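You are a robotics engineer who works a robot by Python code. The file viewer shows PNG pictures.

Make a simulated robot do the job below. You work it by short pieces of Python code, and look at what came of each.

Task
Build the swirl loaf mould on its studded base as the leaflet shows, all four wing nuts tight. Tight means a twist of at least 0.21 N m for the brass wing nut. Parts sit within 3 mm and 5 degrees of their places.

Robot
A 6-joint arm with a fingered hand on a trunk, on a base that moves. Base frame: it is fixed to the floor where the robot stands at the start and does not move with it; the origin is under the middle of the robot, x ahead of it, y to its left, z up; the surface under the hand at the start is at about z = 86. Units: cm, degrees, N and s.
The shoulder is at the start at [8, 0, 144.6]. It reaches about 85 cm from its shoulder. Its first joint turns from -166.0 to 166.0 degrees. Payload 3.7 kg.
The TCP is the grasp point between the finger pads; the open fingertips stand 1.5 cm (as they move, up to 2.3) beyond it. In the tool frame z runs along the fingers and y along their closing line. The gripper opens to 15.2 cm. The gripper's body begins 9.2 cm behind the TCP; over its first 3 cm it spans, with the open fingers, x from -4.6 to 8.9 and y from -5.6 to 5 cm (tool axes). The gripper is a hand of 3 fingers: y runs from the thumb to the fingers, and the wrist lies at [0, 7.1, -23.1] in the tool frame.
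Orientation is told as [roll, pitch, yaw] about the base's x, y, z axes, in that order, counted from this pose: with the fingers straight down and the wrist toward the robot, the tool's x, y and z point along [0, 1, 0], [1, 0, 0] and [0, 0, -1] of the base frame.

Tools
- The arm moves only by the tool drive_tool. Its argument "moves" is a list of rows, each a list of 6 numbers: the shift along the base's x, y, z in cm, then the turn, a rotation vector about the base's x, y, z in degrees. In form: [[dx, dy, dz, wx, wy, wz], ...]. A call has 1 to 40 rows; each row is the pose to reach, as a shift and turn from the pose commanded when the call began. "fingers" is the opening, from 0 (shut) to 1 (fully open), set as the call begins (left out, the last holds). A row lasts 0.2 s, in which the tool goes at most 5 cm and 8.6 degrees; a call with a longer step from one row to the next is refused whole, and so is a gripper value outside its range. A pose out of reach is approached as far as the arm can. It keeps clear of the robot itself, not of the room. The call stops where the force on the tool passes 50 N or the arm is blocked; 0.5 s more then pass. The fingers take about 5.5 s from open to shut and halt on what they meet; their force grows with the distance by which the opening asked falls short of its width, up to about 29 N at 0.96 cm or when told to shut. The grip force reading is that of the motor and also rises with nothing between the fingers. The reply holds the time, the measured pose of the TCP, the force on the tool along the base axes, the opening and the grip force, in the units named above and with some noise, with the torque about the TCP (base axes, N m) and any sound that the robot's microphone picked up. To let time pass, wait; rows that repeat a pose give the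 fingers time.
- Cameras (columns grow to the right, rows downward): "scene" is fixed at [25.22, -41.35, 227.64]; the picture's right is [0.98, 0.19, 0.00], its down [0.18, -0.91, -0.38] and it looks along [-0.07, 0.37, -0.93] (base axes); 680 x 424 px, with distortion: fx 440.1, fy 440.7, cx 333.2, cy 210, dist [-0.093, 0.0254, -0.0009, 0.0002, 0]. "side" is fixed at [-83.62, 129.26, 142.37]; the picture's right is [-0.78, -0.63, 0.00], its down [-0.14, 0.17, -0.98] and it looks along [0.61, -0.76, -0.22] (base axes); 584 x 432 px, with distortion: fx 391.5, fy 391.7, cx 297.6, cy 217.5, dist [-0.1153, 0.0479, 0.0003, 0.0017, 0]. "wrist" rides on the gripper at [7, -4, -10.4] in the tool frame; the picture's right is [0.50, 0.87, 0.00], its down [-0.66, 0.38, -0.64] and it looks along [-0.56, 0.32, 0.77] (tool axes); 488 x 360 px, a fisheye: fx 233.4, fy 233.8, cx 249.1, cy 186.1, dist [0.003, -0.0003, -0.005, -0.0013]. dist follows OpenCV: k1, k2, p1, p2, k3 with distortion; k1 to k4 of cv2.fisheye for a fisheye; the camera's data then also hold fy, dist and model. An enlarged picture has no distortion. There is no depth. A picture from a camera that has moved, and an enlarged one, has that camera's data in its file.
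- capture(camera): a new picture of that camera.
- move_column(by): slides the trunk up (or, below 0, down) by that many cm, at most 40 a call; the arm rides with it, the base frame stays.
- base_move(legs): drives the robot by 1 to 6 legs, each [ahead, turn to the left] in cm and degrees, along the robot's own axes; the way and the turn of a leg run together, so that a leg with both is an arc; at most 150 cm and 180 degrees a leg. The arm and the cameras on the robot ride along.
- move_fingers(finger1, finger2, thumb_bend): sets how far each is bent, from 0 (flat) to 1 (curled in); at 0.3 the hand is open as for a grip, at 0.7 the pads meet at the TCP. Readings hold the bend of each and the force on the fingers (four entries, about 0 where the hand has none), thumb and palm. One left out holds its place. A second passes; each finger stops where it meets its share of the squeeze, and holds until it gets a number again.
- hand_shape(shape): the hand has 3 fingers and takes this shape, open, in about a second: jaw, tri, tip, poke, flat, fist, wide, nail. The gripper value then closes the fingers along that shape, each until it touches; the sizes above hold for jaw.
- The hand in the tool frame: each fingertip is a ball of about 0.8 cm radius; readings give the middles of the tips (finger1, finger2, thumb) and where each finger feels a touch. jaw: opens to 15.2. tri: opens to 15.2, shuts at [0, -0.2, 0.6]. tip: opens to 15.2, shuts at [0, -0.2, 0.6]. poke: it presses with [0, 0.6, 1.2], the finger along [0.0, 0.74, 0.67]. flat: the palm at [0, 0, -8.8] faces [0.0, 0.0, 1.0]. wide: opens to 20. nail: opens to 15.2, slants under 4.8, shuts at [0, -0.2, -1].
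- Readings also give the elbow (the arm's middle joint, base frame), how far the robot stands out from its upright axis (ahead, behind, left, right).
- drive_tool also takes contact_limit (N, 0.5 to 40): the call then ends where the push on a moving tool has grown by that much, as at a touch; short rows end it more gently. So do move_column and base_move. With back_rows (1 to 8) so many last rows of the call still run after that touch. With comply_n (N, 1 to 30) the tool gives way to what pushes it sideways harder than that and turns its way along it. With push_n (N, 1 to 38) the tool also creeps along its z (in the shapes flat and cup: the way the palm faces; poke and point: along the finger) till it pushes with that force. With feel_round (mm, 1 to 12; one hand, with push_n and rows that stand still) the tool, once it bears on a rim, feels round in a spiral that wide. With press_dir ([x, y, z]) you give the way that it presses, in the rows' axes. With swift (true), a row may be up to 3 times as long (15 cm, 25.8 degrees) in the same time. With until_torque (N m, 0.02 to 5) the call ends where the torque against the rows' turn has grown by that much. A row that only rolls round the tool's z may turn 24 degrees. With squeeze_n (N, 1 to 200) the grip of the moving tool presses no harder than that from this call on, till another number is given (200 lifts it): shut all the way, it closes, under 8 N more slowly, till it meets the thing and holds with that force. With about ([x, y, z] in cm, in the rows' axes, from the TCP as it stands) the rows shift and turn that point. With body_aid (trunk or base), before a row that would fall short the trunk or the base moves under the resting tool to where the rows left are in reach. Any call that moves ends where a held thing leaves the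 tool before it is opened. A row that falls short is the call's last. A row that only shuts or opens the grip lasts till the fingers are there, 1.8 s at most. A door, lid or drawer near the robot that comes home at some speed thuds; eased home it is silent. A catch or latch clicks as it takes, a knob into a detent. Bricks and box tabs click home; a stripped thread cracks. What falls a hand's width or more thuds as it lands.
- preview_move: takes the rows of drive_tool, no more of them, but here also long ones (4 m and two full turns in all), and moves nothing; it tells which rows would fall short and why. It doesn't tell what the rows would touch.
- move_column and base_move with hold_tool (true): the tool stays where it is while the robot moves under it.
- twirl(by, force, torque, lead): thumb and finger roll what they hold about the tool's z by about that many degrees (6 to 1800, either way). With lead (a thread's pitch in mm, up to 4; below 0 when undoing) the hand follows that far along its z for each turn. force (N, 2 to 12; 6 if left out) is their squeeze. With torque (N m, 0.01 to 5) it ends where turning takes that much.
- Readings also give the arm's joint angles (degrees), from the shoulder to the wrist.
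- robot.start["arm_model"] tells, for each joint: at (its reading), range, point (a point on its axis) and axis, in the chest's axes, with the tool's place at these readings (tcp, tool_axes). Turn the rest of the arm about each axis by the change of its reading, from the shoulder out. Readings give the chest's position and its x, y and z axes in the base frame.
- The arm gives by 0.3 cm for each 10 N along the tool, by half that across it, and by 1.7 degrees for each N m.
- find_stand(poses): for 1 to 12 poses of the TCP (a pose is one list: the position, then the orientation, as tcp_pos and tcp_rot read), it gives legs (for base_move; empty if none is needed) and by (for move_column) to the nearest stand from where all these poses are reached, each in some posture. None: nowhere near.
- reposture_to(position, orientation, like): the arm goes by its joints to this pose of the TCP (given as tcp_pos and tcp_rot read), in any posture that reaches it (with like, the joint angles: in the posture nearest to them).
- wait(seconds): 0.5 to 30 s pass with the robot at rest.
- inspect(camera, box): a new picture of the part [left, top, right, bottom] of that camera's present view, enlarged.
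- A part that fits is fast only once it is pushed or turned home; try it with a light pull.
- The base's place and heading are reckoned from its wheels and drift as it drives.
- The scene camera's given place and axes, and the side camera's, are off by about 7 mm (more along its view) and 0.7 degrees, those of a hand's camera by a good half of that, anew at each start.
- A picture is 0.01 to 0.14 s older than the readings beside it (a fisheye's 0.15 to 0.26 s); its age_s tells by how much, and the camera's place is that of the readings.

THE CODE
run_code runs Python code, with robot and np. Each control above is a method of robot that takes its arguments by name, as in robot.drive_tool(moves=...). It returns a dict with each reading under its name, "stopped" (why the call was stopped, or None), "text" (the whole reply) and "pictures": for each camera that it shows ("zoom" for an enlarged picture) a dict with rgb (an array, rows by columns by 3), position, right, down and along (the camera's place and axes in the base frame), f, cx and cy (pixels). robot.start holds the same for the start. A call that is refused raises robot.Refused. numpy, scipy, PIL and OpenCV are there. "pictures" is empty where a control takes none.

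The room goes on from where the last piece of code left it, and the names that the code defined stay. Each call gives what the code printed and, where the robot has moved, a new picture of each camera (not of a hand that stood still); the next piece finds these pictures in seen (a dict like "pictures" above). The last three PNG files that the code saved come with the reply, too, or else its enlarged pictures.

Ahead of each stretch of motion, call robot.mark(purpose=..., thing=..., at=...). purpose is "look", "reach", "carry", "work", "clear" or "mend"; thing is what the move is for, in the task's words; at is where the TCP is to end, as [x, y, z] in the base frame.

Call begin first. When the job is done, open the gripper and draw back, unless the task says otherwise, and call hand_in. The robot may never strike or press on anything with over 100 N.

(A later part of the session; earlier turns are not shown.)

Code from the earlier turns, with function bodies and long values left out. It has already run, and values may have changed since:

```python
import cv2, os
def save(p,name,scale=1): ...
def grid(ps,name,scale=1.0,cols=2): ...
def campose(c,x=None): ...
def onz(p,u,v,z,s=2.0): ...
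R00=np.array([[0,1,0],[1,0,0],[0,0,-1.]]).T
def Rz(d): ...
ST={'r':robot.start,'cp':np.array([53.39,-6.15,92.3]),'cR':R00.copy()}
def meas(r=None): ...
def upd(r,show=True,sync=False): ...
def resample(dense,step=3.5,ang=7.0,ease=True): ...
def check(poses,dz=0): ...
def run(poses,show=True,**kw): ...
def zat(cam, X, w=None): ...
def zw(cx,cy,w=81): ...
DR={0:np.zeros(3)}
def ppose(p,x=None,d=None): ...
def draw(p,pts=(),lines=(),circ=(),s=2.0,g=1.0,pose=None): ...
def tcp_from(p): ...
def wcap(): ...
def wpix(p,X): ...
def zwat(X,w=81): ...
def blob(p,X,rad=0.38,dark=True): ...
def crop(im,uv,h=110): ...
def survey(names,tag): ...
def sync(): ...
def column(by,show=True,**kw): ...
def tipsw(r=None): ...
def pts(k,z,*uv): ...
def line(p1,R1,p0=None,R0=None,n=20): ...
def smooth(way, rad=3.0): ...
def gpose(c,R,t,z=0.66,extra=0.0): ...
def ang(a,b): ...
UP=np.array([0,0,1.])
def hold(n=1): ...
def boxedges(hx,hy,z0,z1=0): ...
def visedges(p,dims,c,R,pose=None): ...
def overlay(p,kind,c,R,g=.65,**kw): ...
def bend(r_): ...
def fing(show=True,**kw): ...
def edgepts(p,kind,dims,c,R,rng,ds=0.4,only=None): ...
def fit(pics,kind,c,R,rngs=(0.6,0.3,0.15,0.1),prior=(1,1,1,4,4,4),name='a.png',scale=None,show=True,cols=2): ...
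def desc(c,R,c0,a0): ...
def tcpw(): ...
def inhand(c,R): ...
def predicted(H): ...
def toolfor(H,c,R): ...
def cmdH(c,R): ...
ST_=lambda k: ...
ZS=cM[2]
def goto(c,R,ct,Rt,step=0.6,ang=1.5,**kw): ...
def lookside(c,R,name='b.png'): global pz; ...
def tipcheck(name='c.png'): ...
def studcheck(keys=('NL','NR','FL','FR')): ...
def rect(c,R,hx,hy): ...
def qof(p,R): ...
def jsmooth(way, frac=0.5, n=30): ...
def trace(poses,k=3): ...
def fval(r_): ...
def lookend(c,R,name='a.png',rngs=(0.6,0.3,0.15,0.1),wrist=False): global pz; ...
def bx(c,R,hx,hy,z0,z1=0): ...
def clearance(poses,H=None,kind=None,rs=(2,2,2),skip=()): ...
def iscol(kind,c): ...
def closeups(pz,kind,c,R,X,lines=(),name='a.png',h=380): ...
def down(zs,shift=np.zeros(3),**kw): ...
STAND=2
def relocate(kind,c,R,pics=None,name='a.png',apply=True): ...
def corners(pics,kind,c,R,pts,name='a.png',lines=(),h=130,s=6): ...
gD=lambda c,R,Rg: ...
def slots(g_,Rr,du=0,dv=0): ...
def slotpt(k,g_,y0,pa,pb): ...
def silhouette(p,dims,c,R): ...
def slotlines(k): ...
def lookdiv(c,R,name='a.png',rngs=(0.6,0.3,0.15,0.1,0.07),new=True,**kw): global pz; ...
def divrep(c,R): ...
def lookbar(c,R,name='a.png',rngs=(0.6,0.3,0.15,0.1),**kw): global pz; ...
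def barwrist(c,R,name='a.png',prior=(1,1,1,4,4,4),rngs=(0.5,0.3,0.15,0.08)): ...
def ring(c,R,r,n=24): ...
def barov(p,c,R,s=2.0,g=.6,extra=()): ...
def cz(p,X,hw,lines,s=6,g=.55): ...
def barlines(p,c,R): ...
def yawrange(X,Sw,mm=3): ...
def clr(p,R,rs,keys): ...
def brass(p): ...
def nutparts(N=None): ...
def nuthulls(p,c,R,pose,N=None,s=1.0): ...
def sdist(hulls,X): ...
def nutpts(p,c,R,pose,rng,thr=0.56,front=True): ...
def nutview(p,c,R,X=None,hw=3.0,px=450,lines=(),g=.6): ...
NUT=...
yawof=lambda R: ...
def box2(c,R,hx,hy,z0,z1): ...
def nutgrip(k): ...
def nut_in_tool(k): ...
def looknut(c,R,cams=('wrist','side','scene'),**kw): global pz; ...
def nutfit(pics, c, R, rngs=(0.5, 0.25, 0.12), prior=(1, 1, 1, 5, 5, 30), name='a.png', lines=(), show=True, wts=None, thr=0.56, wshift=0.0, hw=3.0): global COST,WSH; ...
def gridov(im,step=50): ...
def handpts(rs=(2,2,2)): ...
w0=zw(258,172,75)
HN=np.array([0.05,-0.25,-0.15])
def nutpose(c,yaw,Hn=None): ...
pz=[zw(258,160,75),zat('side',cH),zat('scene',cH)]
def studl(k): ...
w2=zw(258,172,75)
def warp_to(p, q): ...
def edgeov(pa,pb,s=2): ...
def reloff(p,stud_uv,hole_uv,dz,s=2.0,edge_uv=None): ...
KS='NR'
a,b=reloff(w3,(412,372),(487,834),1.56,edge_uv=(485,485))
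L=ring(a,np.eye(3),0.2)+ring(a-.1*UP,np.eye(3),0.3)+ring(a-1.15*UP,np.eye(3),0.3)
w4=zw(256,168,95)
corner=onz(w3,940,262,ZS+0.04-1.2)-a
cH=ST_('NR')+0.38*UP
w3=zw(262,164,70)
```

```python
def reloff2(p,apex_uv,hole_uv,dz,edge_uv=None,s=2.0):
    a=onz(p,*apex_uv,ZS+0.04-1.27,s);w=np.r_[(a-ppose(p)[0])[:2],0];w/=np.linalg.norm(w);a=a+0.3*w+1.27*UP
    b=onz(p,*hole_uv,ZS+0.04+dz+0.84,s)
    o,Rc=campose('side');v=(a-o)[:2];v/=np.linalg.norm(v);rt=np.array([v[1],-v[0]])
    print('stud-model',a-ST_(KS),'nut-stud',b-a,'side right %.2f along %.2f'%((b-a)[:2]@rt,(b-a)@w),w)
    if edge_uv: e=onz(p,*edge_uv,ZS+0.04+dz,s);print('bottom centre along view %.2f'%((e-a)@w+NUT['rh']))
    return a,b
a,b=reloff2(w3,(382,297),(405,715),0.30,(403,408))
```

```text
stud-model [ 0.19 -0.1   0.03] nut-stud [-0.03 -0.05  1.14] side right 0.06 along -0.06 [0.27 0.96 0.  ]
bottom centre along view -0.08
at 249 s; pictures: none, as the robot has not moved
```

```python
z0=ST['cp'][2];CPH=(ST['cp']+np.array([0.015,0.025,0]),ST['cR'].copy())
r=down([0.15,0.3,0.42,0.54,0.66,0.78,0.9],shift=np.array([0.015,0.025,0]),contact_limit=2.0)
cH=ST_('NR')+(0.34-(z0-meas()[0][2]))*UP;print(cH-ST_('NR'))
w3=zw(262,164,70)
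grid([gridov(draw(w3,s=2,g=.6)),nutview(zat('side',cH),cH,Rz(41),hw=3.6,px=900,lines=studl('NR'),g=.8)],'a.png',1)
```

```text
n=7 dmax=52.9 j6min=-68.4 j7 -163.1..-162.7 j4 73..74 elbow zmin=117
clock: 251.1; tcp_pos: [72.16, -20.47, 97.88]; tcp_rot: [-0.2, 0.3, 130.0]; force: [-0.1, -0.4, -1.1]; wrist_torque: [-0.02, 0.01, 0.03]; gripper_width: 1.17; finger_force: 6.3; bend: [0.73, 0.73, 0.58]; finger forces: [5.3, 2.8, 0.0, 0.0, 5.9, 0.1]; fingertips: [[1.09, 0.66, -0.94], [-1.15, 0.58, -1.13], [0.01, -1.5, -1.0]]; touch: [[0.66, 0.28, -1.02], [-0.68, 0.15, -0.95], [0.01, -0.99, -0.95]]; joint angles: [66.2, 32.6, 0.0, 72.7, -11.6, -66.8, -162.2]; joints allow a turn about the tool's z of: [80.0, 0.0]
err to goal [-0.03 -0.07  0.1 ] [-0.1  -0.35 -0.65]
[ 0.    0.   -0.46]
at 251 s; pictures: scene, wrist, side, a.png
```

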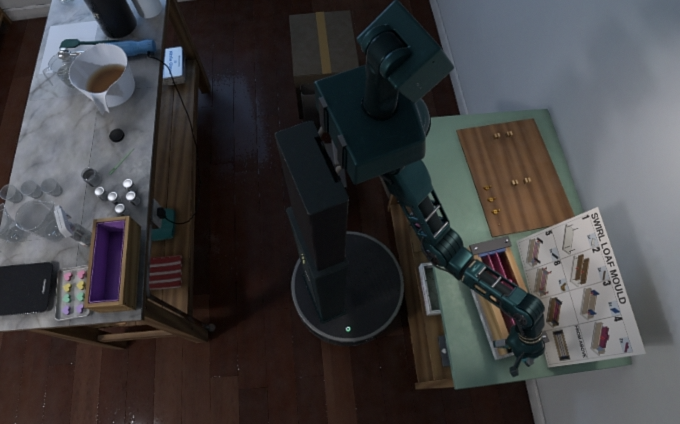

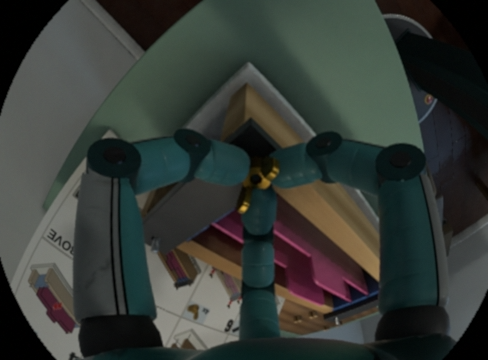

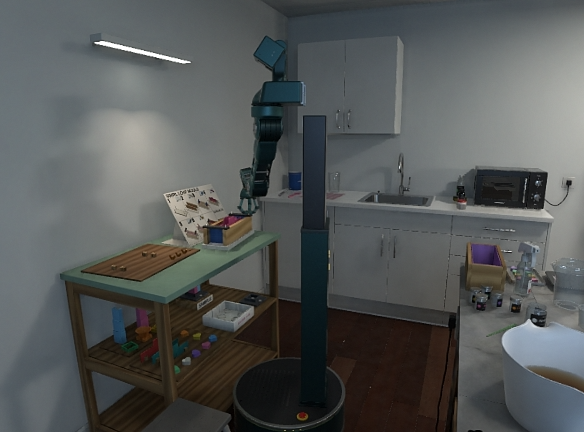

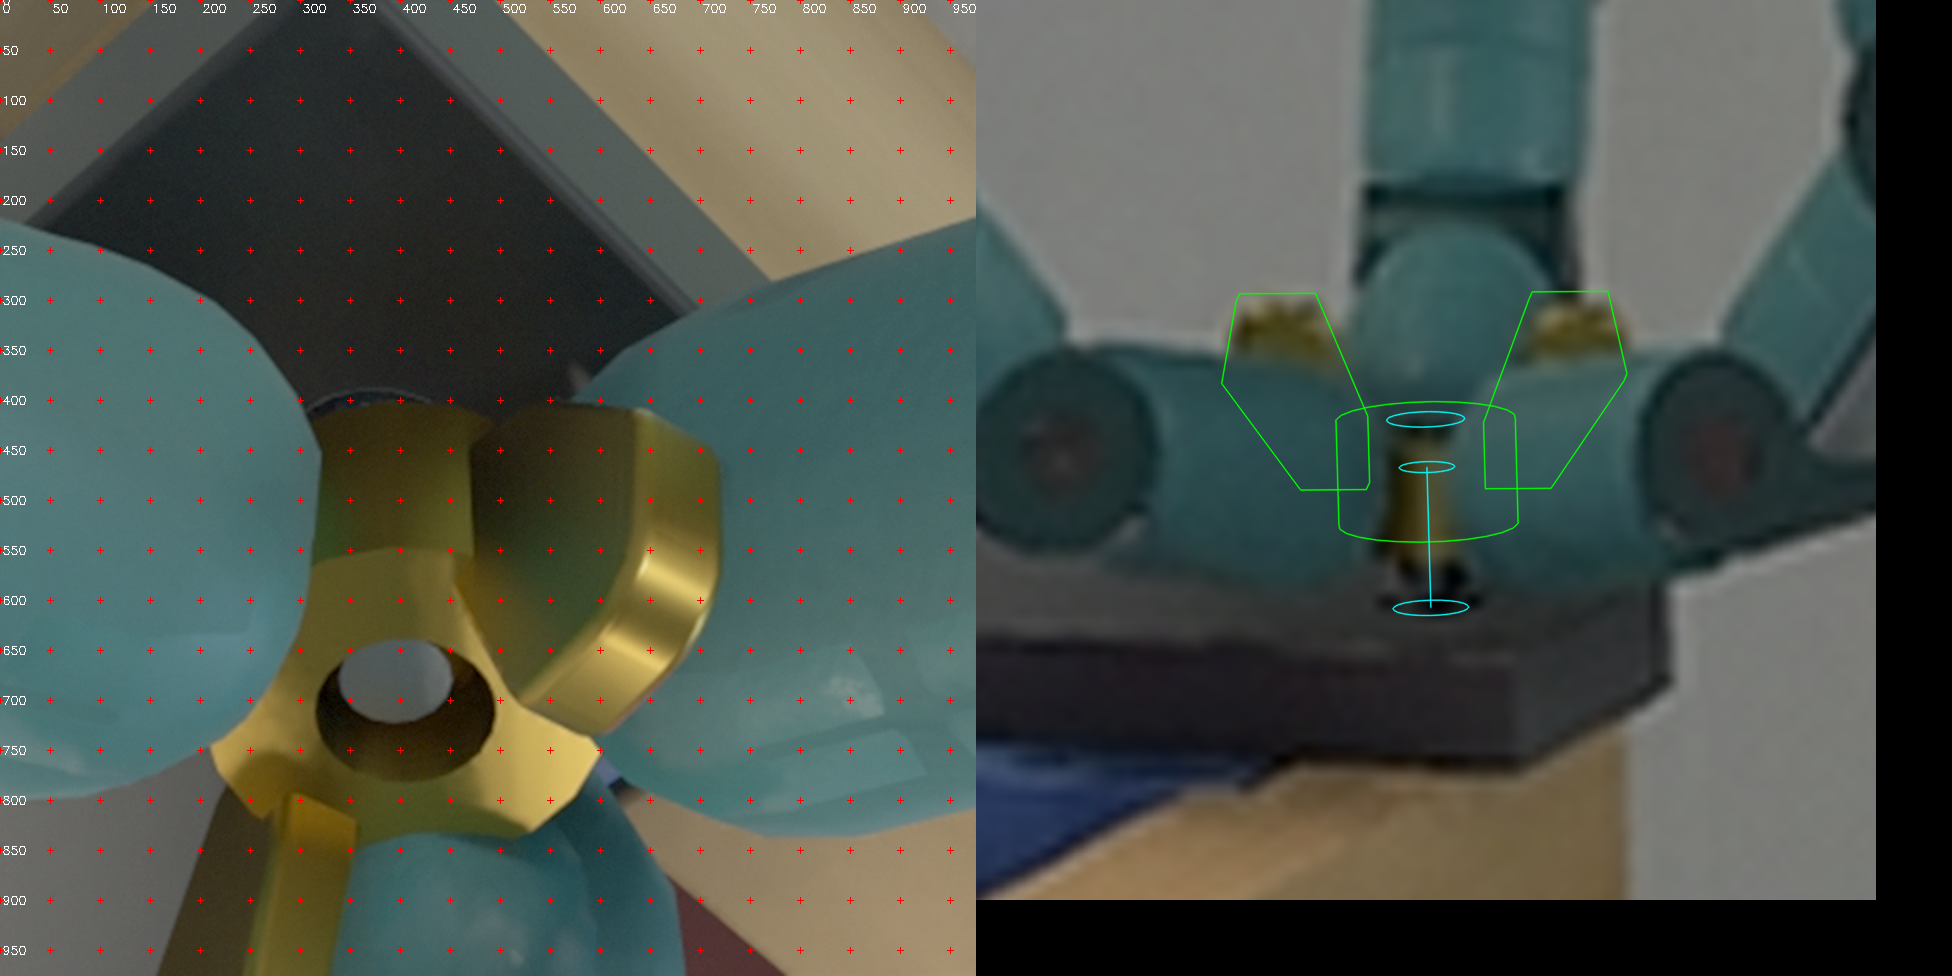

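```python
r=down([0.1,0.2,0.3,0.4,0.5],contact_limit=2.0)
cH=ST_('NR')+(0.28-(z0-meas()[0][2]))*UP;print(cH-ST_('NR'))
w3=zw(262,164,70)
grid([gridov(draw(w3,s=2,g=.6)),nutview(zat('side',cH),cH,Rz(41),hw=3.6,px=900,lines=studl('NR'),g=.6)],'a.png',1)
```

```text
n=5 dmax=53.1 j6min=-66.8 j7 -162.7..-162.5 j4 72..73 elbow zmin=117
clock: 252.4; tcp_pos: [72.24, -20.31, 97.53]; tcp_rot: [-0.2, 0.3, 130.0]; force: [0.1, 0.2, 0.4]; wrist_torque: [0.0, 0.04, -0.01]; gripper_width: 1.19; finger_force: 6.7; bend: [0.73, 0.73, 0.58]; finger forces: [4.9, 2.9, 0.0, 0.0, 6.1, 0.0]; fingertips: [[1.09, 0.66, -0.94], [-1.16, 0.65, -1.01], [0.01, -1.5, -1.0]]; touch: [[0.67, 0.15, -0.93], [-0.74, 0.21, -1.0], [0.06, -0.96, -1.01]]; joint angles: [66.2, 32.7, 0.0, 72.4, -11.7, -66.5, -162.1]; joints allow a turn about the tool's z of: [80.0, 0.0]; stopped in row 4: the force on the tool changed by as much as was asked; the commanded pose now lies on the row's line, as far along as the tool got
err to goal [0.05 0.09 0.25] [-0.1  -0.35 -0.65]
[ 0.    0.   -0.87]
at 252 s; pictures: scene, wrist, side, a.png
```

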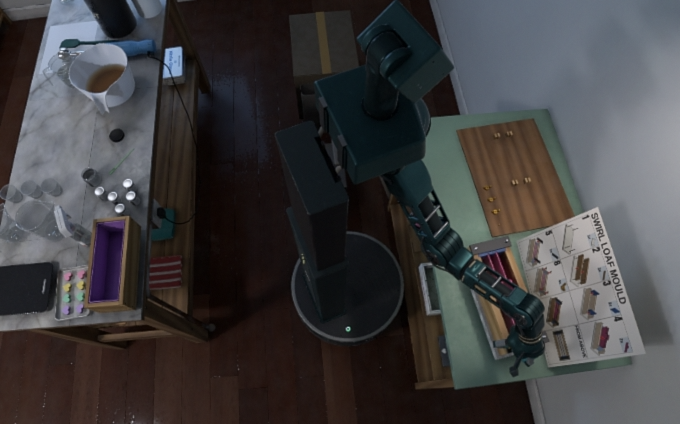

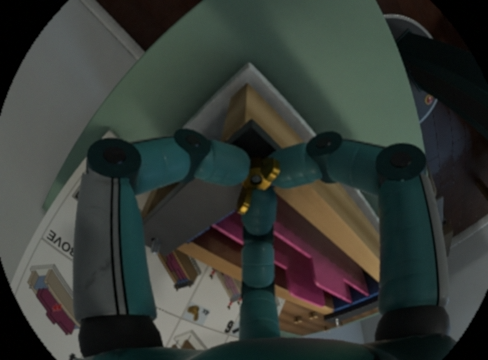

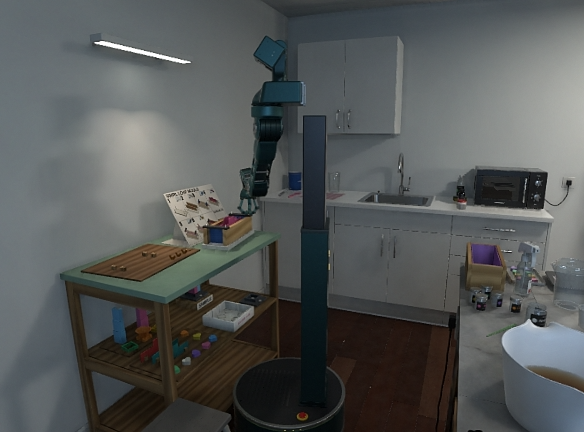

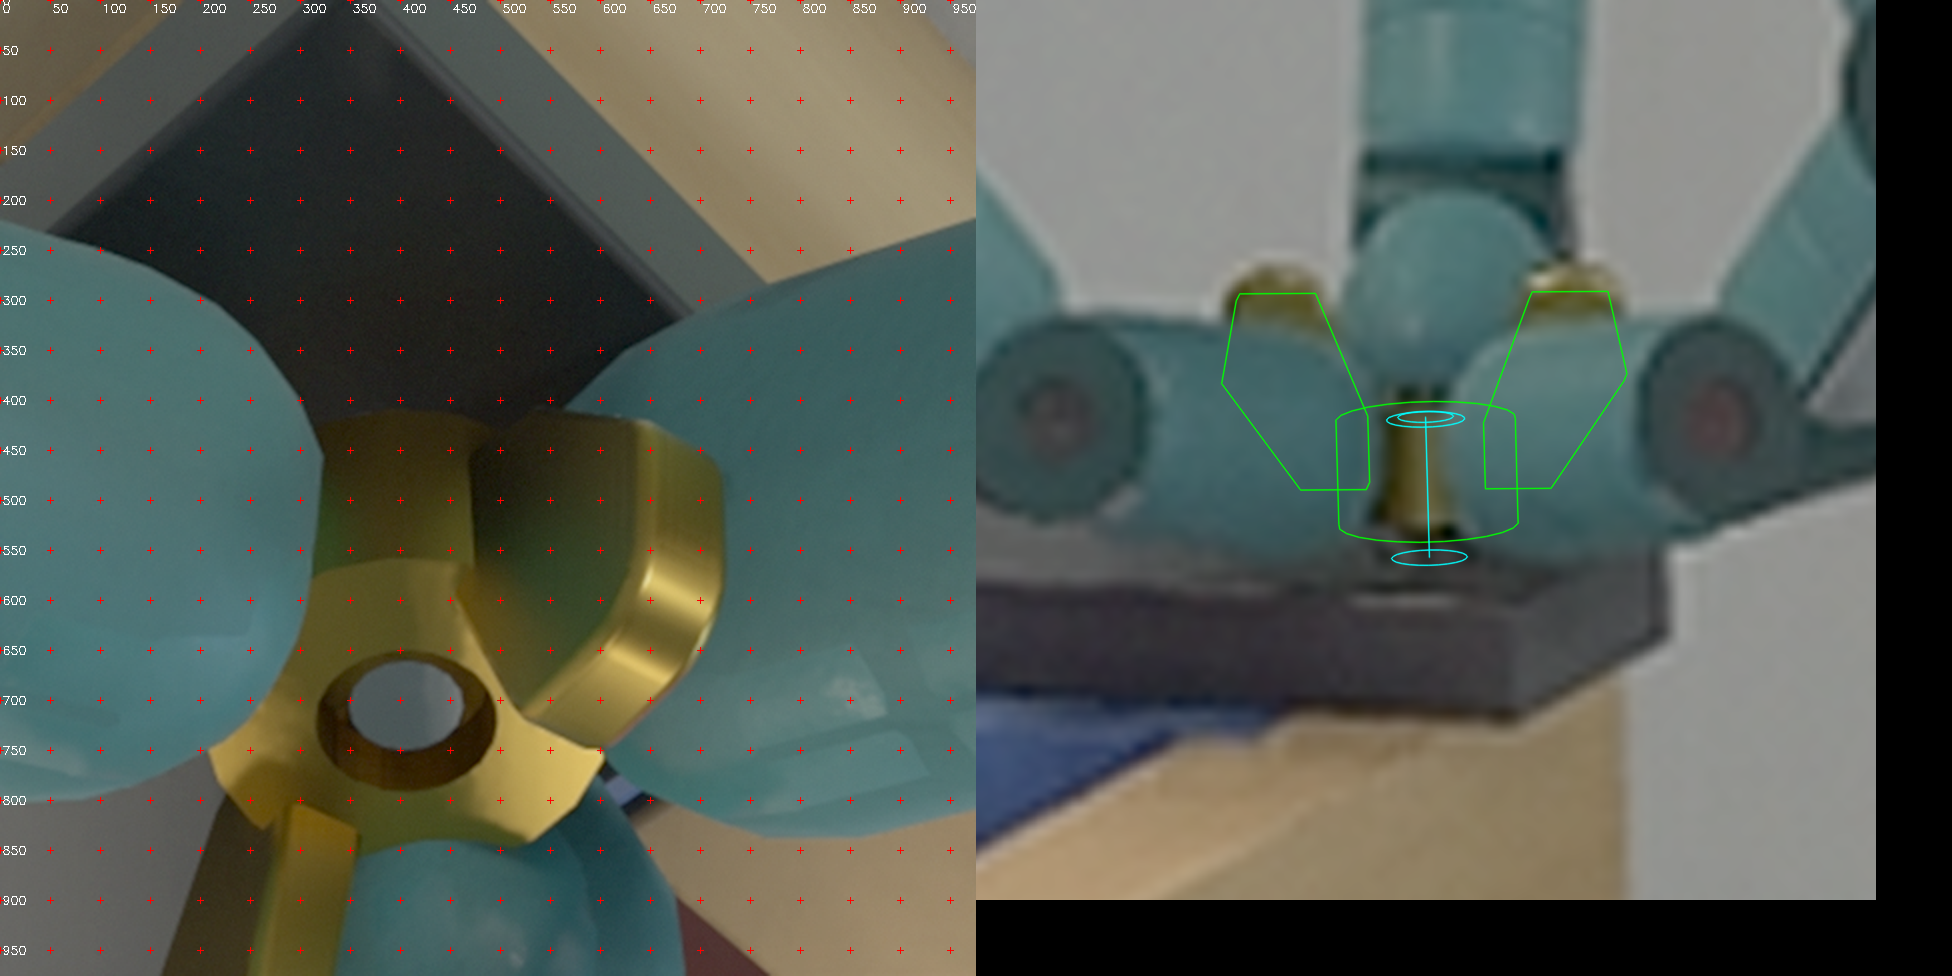

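```python
def turnposes(deg,step=8.0,Hn=None,dz=0.0):
    Hn=HN if Hn is None else Hn;p0,R0=ST['cp'].copy(),ST['cR'].copy();ax=p0+R0@Hn;n=int(np.ceil(abs(deg)/step))
    return [(ax+Rz(-deg*t)@(p0-ax)+dz*t*UP,Rz(-deg*t)@R0) for t in np.linspace(0,1,n+1)[1:]]
ST['cp']=np.r_[CPH[0][:2],97.6];ST['cR']=CPH[1].copy()
robot.mark(purpose='work',thing='first wing nut',at=[float(x) for x in ST['cp']])
wa=zw(258,172,60)
poses=turnposes(80);assert check(poses);clearance(poses,rs=(1.3,1.3,1.6),skip=('NR',))
r=run(poses,push_n=2.0,until_torque=0.15)
CMD=(np.r_[poses[-1][0][:2],ST['cp'][2]],poses[-1][1])
wb=zw(258,172,60);cH=ST_('NR')-0.73*UP
grid([draw(wa,s=1.5,g=.6),draw(wb,s=1.5,g=.6),nutview(zat('side',cH),cH,Rz(r['tcp_rot'][2]+1-90),hw=3,px=732,lines=studl('NR'),g=.6)],'a.png',0.9,3)
```

```text
n=10 dmax=60.4 j6min=-91.1 j7 -153.2..-75.7 j4 26..71 elbow zmin=118
clearance {'sN': (1.1, 8), 'endR': (1.11, 9), 'pF': (3.45, 3), 'bar2': (0.09, 0), 'pN': (1.98, 1)}
clock: 254.9; tcp_pos: [72.54, -20.47, 97.62]; tcp_rot: [-0.1, 0.4, 50.2]; force: [-1.1, 1.0, 2.2]; wrist_torque: [-0.01, -0.05, 0.0]; gripper_width: 1.22; finger_force: 6.0; bend: [0.73, 0.73, 0.58]; finger forces: [5.3, 4.1, 0.0, 0.0, 6.1, 0.0]; fingertips: [[1.09, 0.66, -0.94], [-1.11, 0.68, -1.1], [-0.03, -1.55, -1.07]]; touch: [[0.55, 0.22, -0.99], [-0.86, 0.06, -1.16], [0.02, -0.96, -1.07]]; joint angles: [60.8, 57.1, 0.0, 23.0, -39.3, -90.1, -74.1]; joints allow a turn about the tool's z of: [0.0, -80.0]
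err to goal [ 0.03 -0.01  0.02] [-0.37  0.18 -0.45]
at 255 s; pictures: scene, wrist, side, a.png
```

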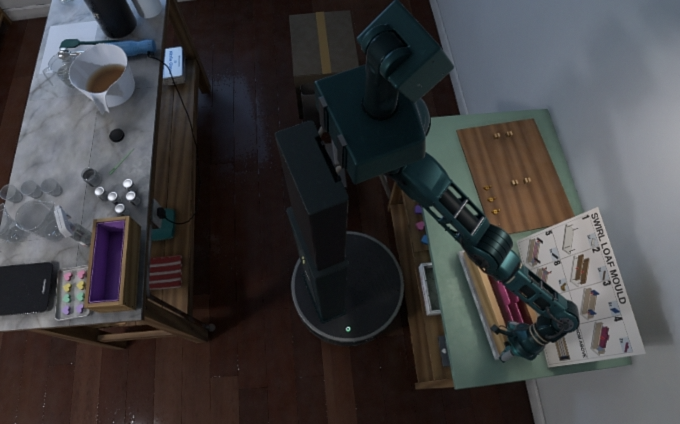

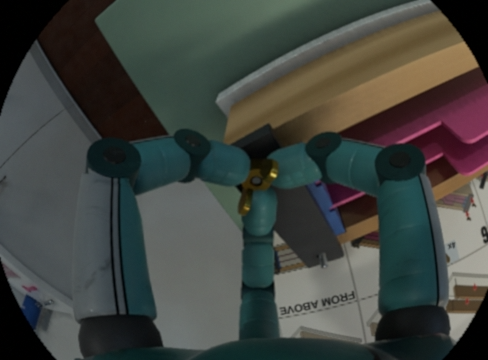

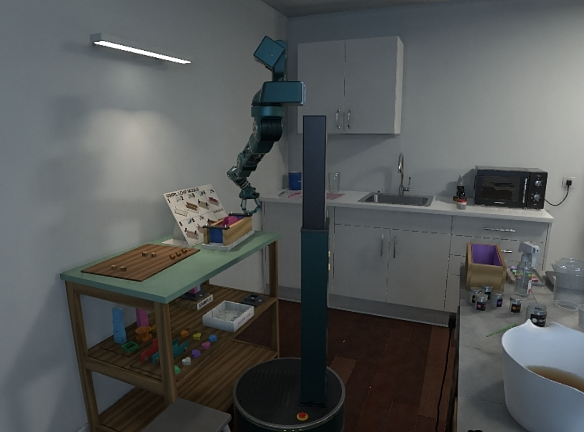

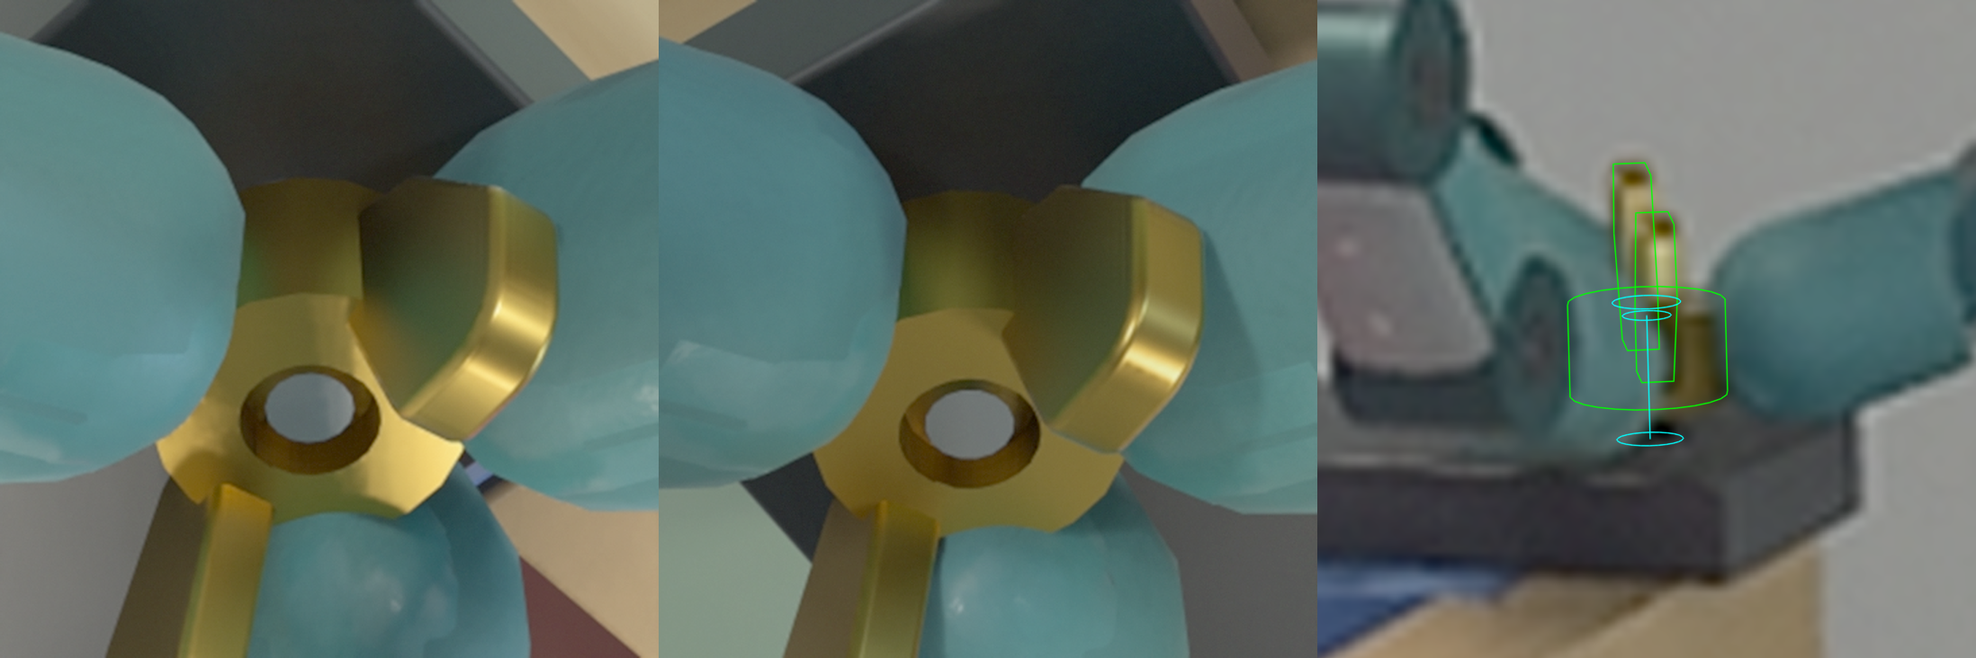

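```python
ST['cp'],ST['cR']=CMD[0].copy(),CMD[1].copy()
AX=ST['cp']+ST['cR']@np.array([0.0,-0.25,-0.15])   # nut's bottom centre in commanded coordinates
print(AX)
r=down([0,-0.6,-1.5,-2.2],fingers=fval(2.1))
r=fing(thumb_bend=bend(2.0))
wb=zw(250,150,110)
grid([draw(wb,s=1.7,g=.6),nutview(zat('side',cH),cH,Rz(r['tcp_rot'][2]+3-90),hw=5,px=830,lines=studl('NR'),g=.6)],'a.png',1,2)
```

```text
[ 72.36 -20.65  97.77]
n=4 dmax=60.5 j6min=-96.6 j7 -80.5..-75.2 j4 24..35 elbow zmin=127
clock: 257.1; tcp_pos: [72.53, -20.37, 99.8]; tcp_rot: [-0.2, 0.3, 50.5]; force: [0.3, 0.6, 0.2]; wrist_torque: [-0.03, -0.01, -0.04]; gripper_width: 2.64; finger_force: 0.1; bend: [0.69, 0.69, 0.55]; finger forces: [0.1, 0.0, 0.1, 0.0, 0.0, 0.0]; fingertips: [[1.94, 1.12, -1.08], [-1.79, 1.06, -0.98], [-0.03, -2.21, -0.96]]; joint angles: [60.8, 53.7, 0.0, 35.3, -39.6, -96.9, -79.9]; joints allow a turn about the tool's z of: [10.0, -80.0]
err to goal [ 0.02  0.09 -0.02] [-0.36  0.04 -0.15]
clock: 258.3; tcp_pos: [72.51, -20.36, 99.77]; tcp_rot: [-0.2, 0.3, 50.5]; force: [0.4, 0.8, -0.4]; mean force: [-0.06, 0.01, -0.02]; wrist_torque: [0.0, 0.01, 0.03]; gripper_width: 1.65; finger_force: 0.0; bend: [0.69, 0.69, 0.62]; finger forces: [0.0, 0.0, 0.0, 0.0, 0.0, 0.0]; fingertips: [[1.94, 1.12, -1.08], [-1.79, 1.06, -0.98], [0.05, -1.44, -0.48]]; joint angles: [60.8, 53.7, 0.0, 35.2, -39.6, -96.9, -79.9]
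at 258 s; pictures: scene, wrist, side, a.png
```

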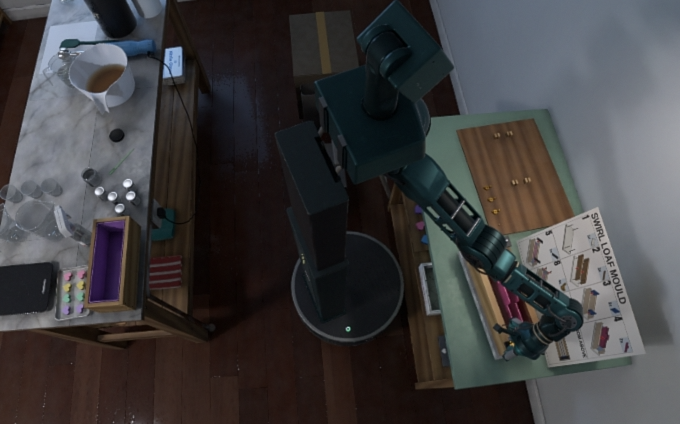

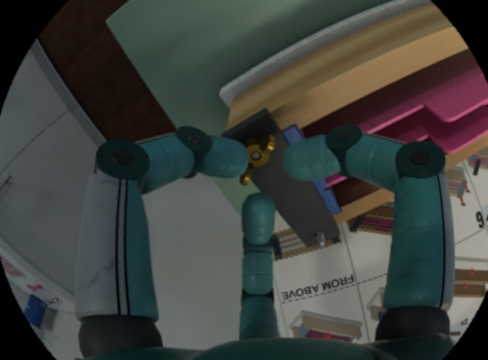

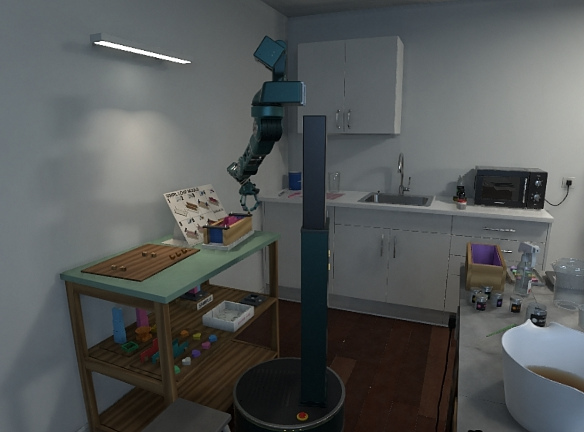

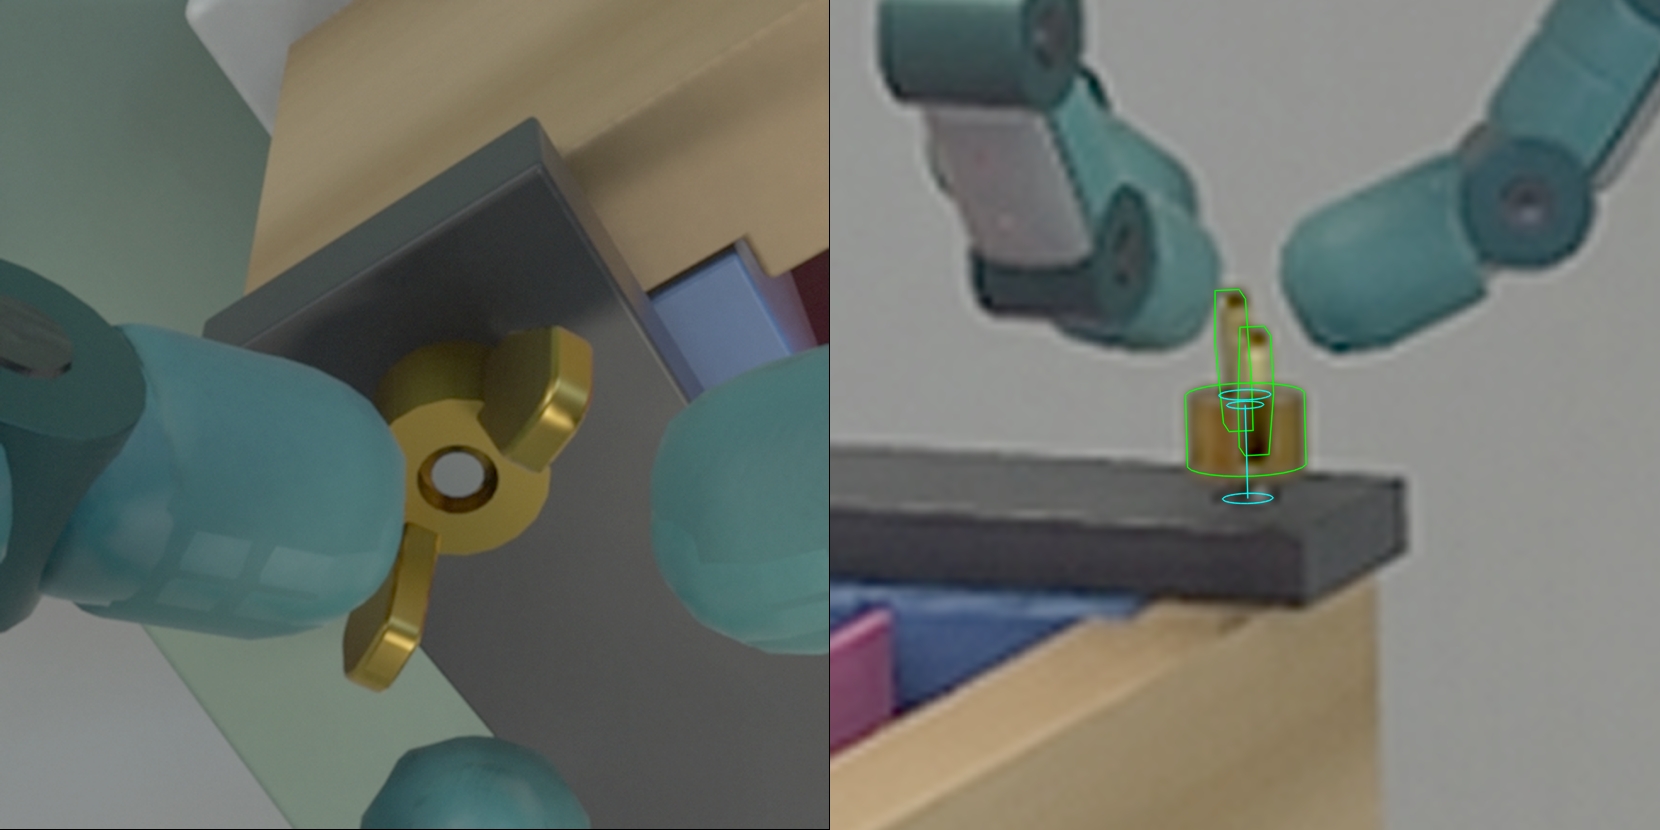

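```python
def eaz(a): return np.array([np.cos(np.radians(a)),np.sin(np.radians(a)),0])
def tippose(az,rho,hc,yaw,tip):
    R=Rz(yaw-DR[STAND][2])@R00;return AX+rho*eaz(az)+hc*UP-R@tip,R
g=tippose(234,1.9,1.75,105,np.array([0,-0.2,0.3]))
poses=resample(line(*g),1.5,8);assert check(poses);print(g[0],ST['cp'])
r=run(poses)
r=fing(thumb_bend=0.77)
wb=zw(250,150,110)
grid([draw(wb,s=1.7,g=.6),nutview(zat('side',cH),cH,Rz(-36),hw=5,px=830,lines=studl('NR'),g=.6)],'a.png',1,2)
```

```text
n=9 dmax=59.2 j6min=-96.7 j7 -137.4..-84.3 j4 40..71 elbow zmin=119
[ 71.19 -22.    99.82] [ 72.51 -20.46  99.82]
clock: 260.5; tcp_pos: [71.03, -21.91, 99.68]; tcp_rot: [-0.3, 0.1, 104.3]; force: [0.8, -0.2, 0.3]; wrist_torque: [-0.03, 0.01, 0.03]; gripper_width: 1.52; finger_force: 0.0; bend: [0.69, 0.69, 0.63]; finger forces: [0.1, 0.1, 0.1, 0.1, 0.0, 0.1]; fingertips: [[1.94, 1.12, -1.08], [-1.79, 1.06, -0.98], [0.04, -1.18, -0.54]]; joint angles: [65.2, 36.4, 0.0, 70.1, -27.0, -76.7, -137.0]; joints allow a turn about the tool's z of: [60.0, -30.0]
err to goal [-0.16  0.09 -0.14] [-0.02 -0.32 -0.35]
clock: 261.8; tcp_pos: [71.05, -21.89, 99.68]; tcp_rot: [-0.3, 0.0, 104.2]; force: [-0.3, 0.3, -0.4]; mean force: [0.19, 0.33, -0.03]; wrist_torque: [0.03, -0.02, 0.01]; gripper_width: 0.64; finger_force: 0.0; bend: [0.69, 0.69, 0.76]; finger forces: [0.1, 0.0, 0.1, 0.1, 0.0, 0.1]; fingertips: [[1.94, 1.12, -1.08], [-1.79, 1.06, -0.98], [-0.11, 0.04, -0.65]]; joint angles: [65.2, 36.4, 0.0, 70.1, -27.0, -76.7, -136.9]
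at 262 s; pictures: scene, wrist, side, a.png
```

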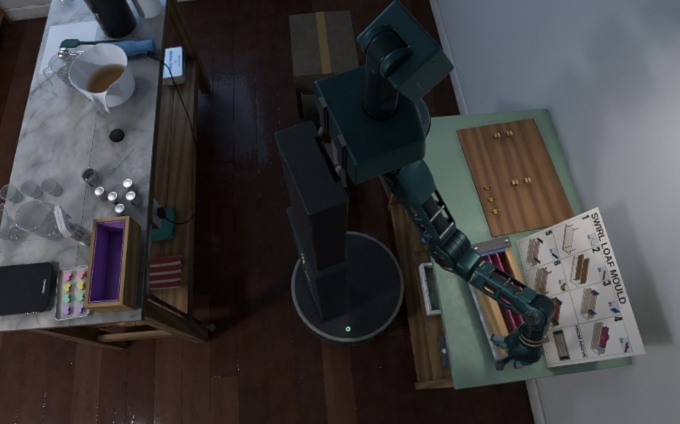

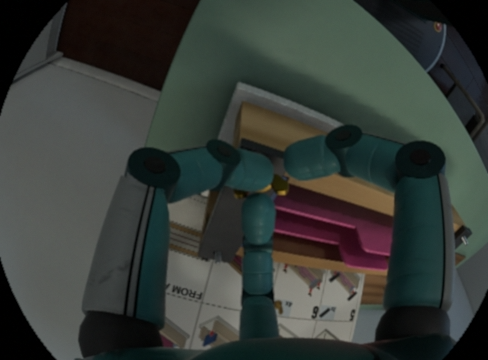

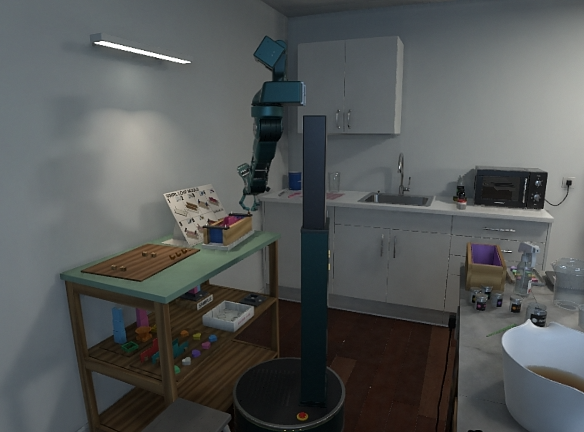

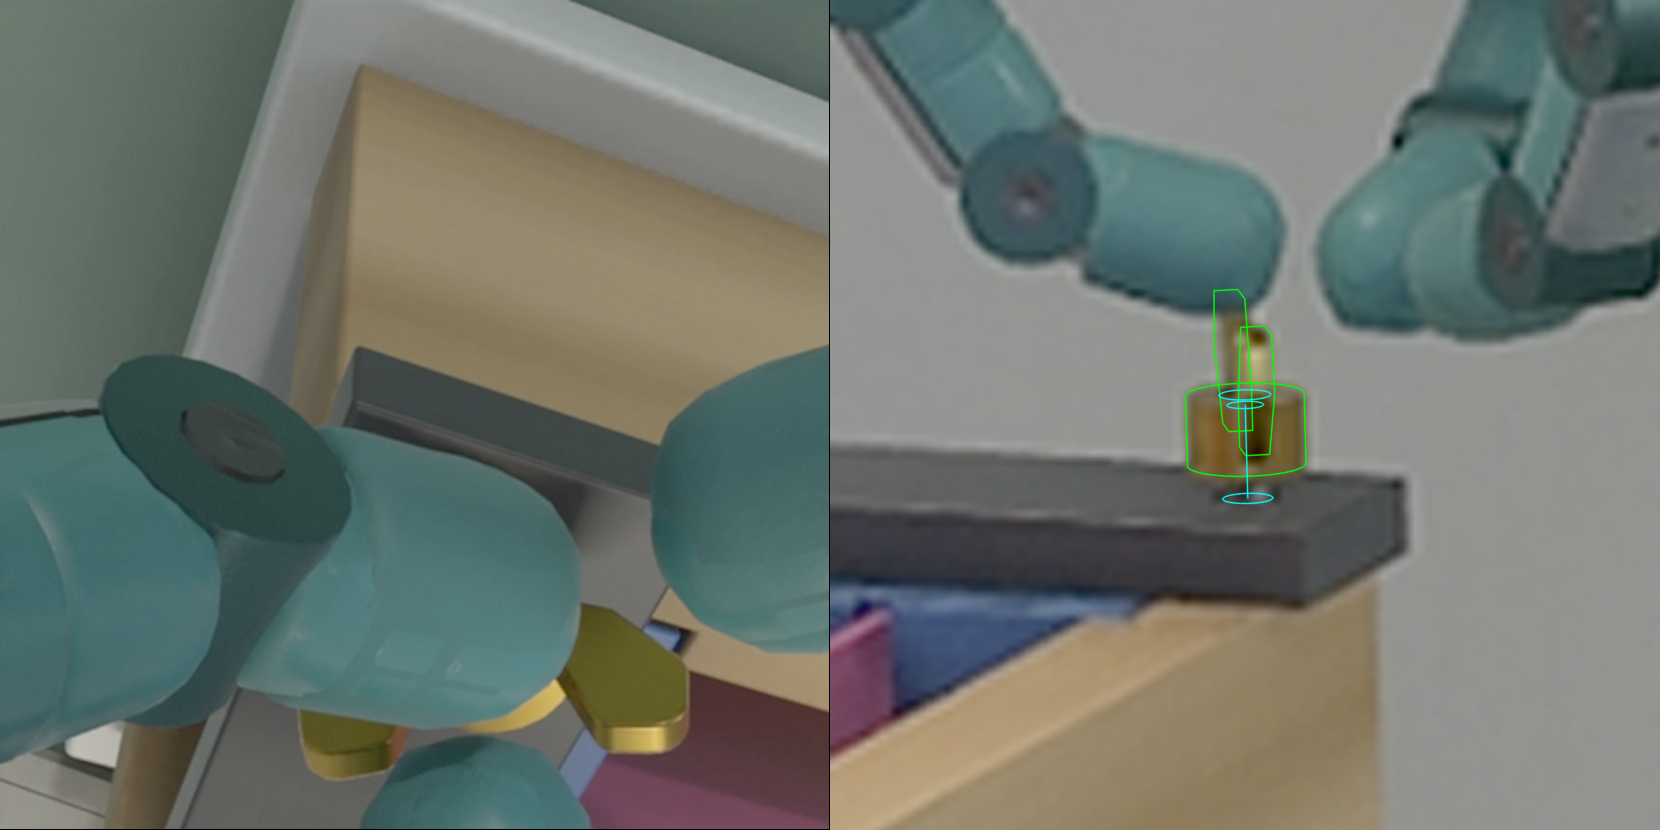

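```python
r=upd(robot.hand_shape(shape='poke'))
wb=zw(250,150,110)
grid([draw(wb,s=1.7,g=.6),nutview(zat('side',cH),cH,Rz(-36),hw=6,px=830,lines=studl('NR'),g=.6)],'a.png',1,2)
```

```text
clock: 263.4; tcp_pos: [71.0, -21.92, 99.67]; tcp_rot: [-0.4, 0.0, 104.2]; force: [0.2, 0.4, -0.4]; wrist_torque: [-0.01, -0.01, 0.02]; gripper_width: 0.01; finger_force: 0.1; bend: [0.78, 0.78, 0.92]; finger forces: [0.0, 0.1, 0.0, 0.0, 0.0, 0.0]; fingertips: [[1.58, 0.87, -3.18], [-1.57, 0.81, -3.21], [-0.02, 0.43, 0.47]]; joint angles: [65.3, 36.4, 0.0, 70.1, -26.9, -76.7, -137.0]
at 263 s; pictures: scene, wrist, side, a.png
```

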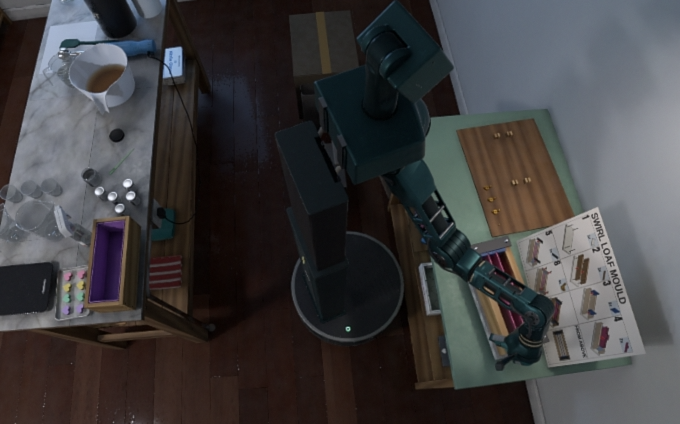

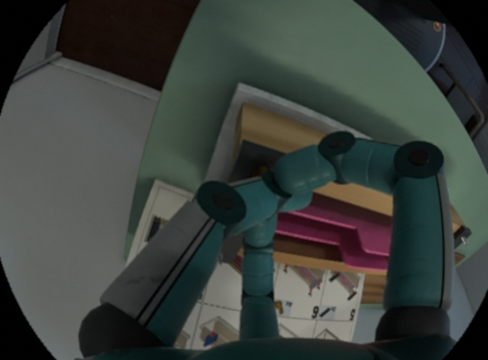

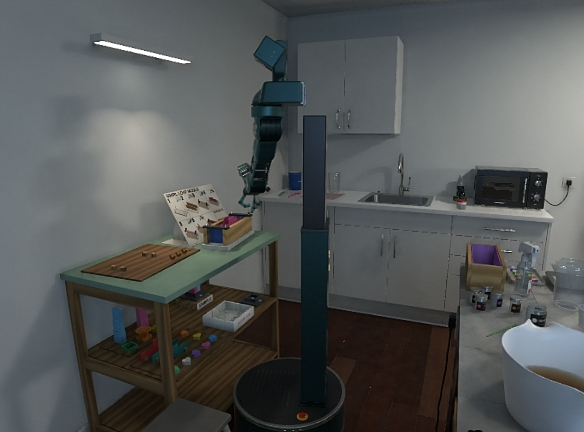

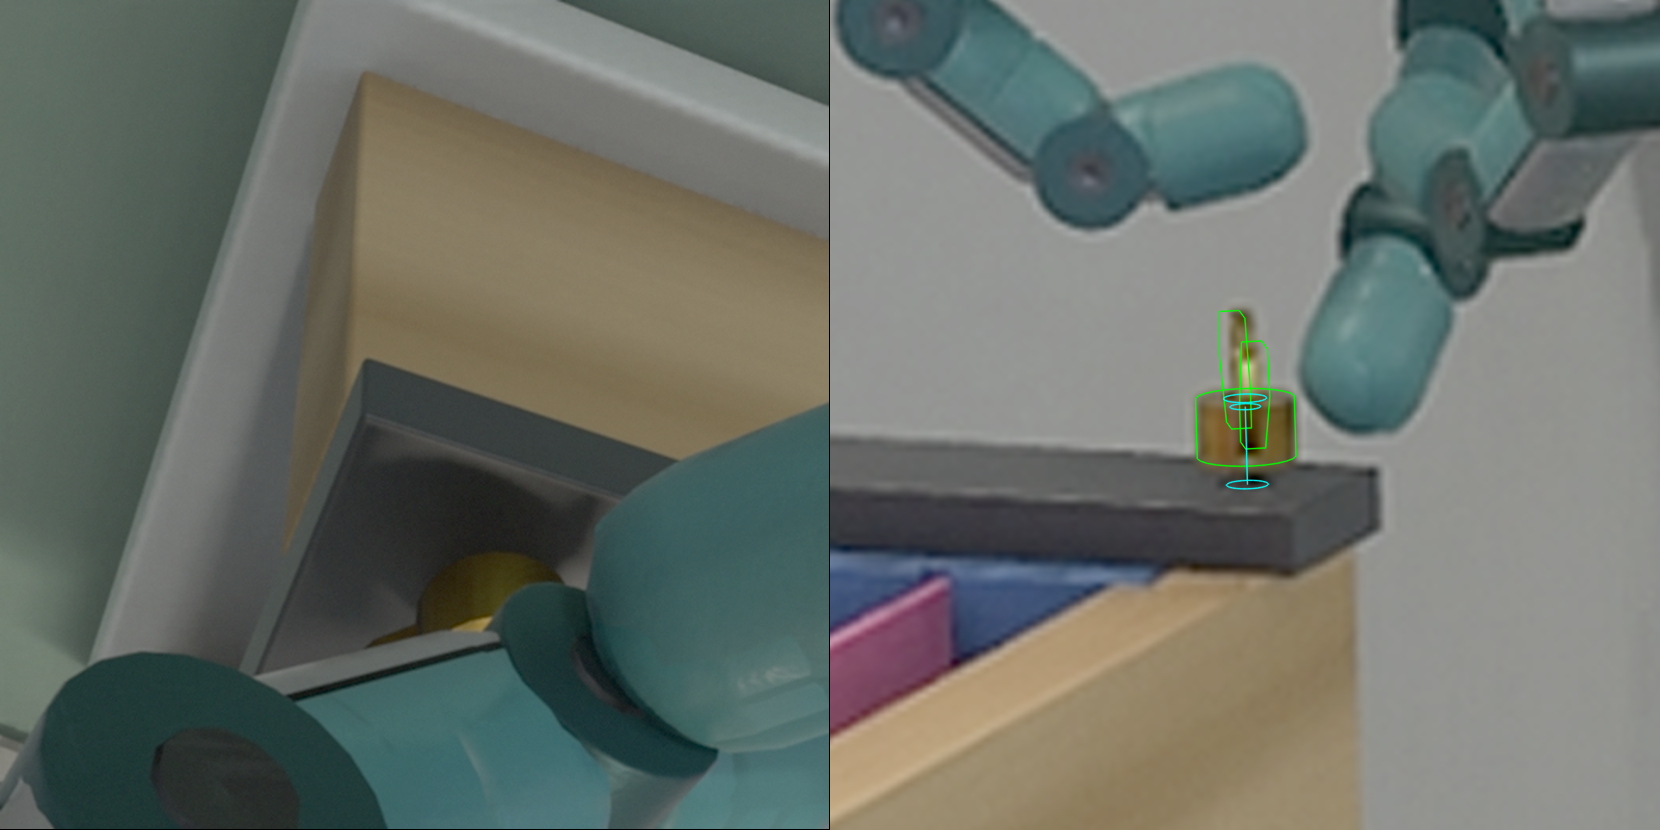

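```python
TIP=np.array([0,0.23,0.47]);AX=AX+[0.08,-0.02,0]
def tipaz():
    d=ST['cp']+ST['cR']@TIP-AX;return np.degrees(np.arctan2(d[1],d[0])),np.hypot(d[0],d[1]),d[2]
def spin(turns,hc0,hc1,yaw,rho=1.65,lim=4.0,n=12):
    a0=tipaz()[0];m=int(round(turns*n))
    poses=[tippose(a0-360/n*(i+1),rho,hc0+(hc1-hc0)*(i+1)/m,yaw,TIP) for i in range(m)]
    assert check(poses);r=run(poses,contact_limit=lim);print('tip',np.round(tipaz(),2));return r
def nutstate(k,yaw0,z0,name='a.png'):
    global pz
    c=ST_(k)+z0*UP;pz=[zat('side',c),zat('scene',c)];best=None
    for y in yaw0:
        c1,R1=nutfit(pz,c,Rz(y),rngs=(0.5,0.2,0.1),prior=(.05,.05,.3,.3,.3,30),name=None,show=False,thr=0.62)
        n=sum(len(nutpts(p,c1,R1,ppose(p),0.06)[0]) for p in pz)
        if best is None or n>best[0]: best=(n,c1,R1)
    n,c1,R1=best;print(k,'n',n,'nut-studtop',c1-ST_(k),'yaw %.1f'%(yawof(R1)%180))
    grid([nutview(p,c1,R1,hw=3.5,px=700,g=.7) for p in pz],name,1);return c1,R1
print(tipaz())
c0,R0=nutstate('NR',[-40],-0.75)
r=spin(2,1.62,1.52,105)
c1,R1=nutstate('NR',[tipaz()[0]-45+d for d in(-20,0,20)],-0.9)
```

```text
(np.float64(-139.85570908908568), np.float64(1.707916501038196), np.float64(1.5799999999999983))
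NR n 33 nut-studtop [-0.01 -0.01 -0.8 ] yaw 136.5
n=24 dmax=55.5 j6min=-79.6 j7 -137.4..-133.0 j4 62..74 elbow zmin=118
clock: 265.0; tcp_pos: [70.98, -20.42, 99.69]; tcp_rot: [-0.3, 0.0, 104.2]; force: [-0.5, -0.5, 0.8]; wrist_torque: [0.02, 0.02, 0.03]; gripper_width: 0.01; finger_force: 0.1; bend: [0.78, 0.78, 0.91]; finger forces: [0.1, 0.0, 0.1, 0.0, 1.1, 0.0]; fingertips: [[1.7, 0.99, -3.4], [-1.73, 0.99, -3.3], [-0.02, -0.01, 0.6]]; touch: [-, -, [-0.63, 0.3, 0.52]]; joint angles: [63.7, 34.4, 0.0, 74.0, -27.6, -79.2, -136.5]; joints allow a turn about the tool's z of: [70.0, -30.0]; stopped in row 4: the force on the tool changed by as much as was asked; the commanded pose now lies on the row's line, as far along as the tool got
err to goal [-0.25  1.54 -0.07] [ 0.07 -0.29 -0.45]
tip [162.48   1.58   1.45]
NR n 10 nut-studtop [-0.   -0.   -0.73] yaw 87.4
at 265 s; pictures: scene, wrist, side, a.png
```

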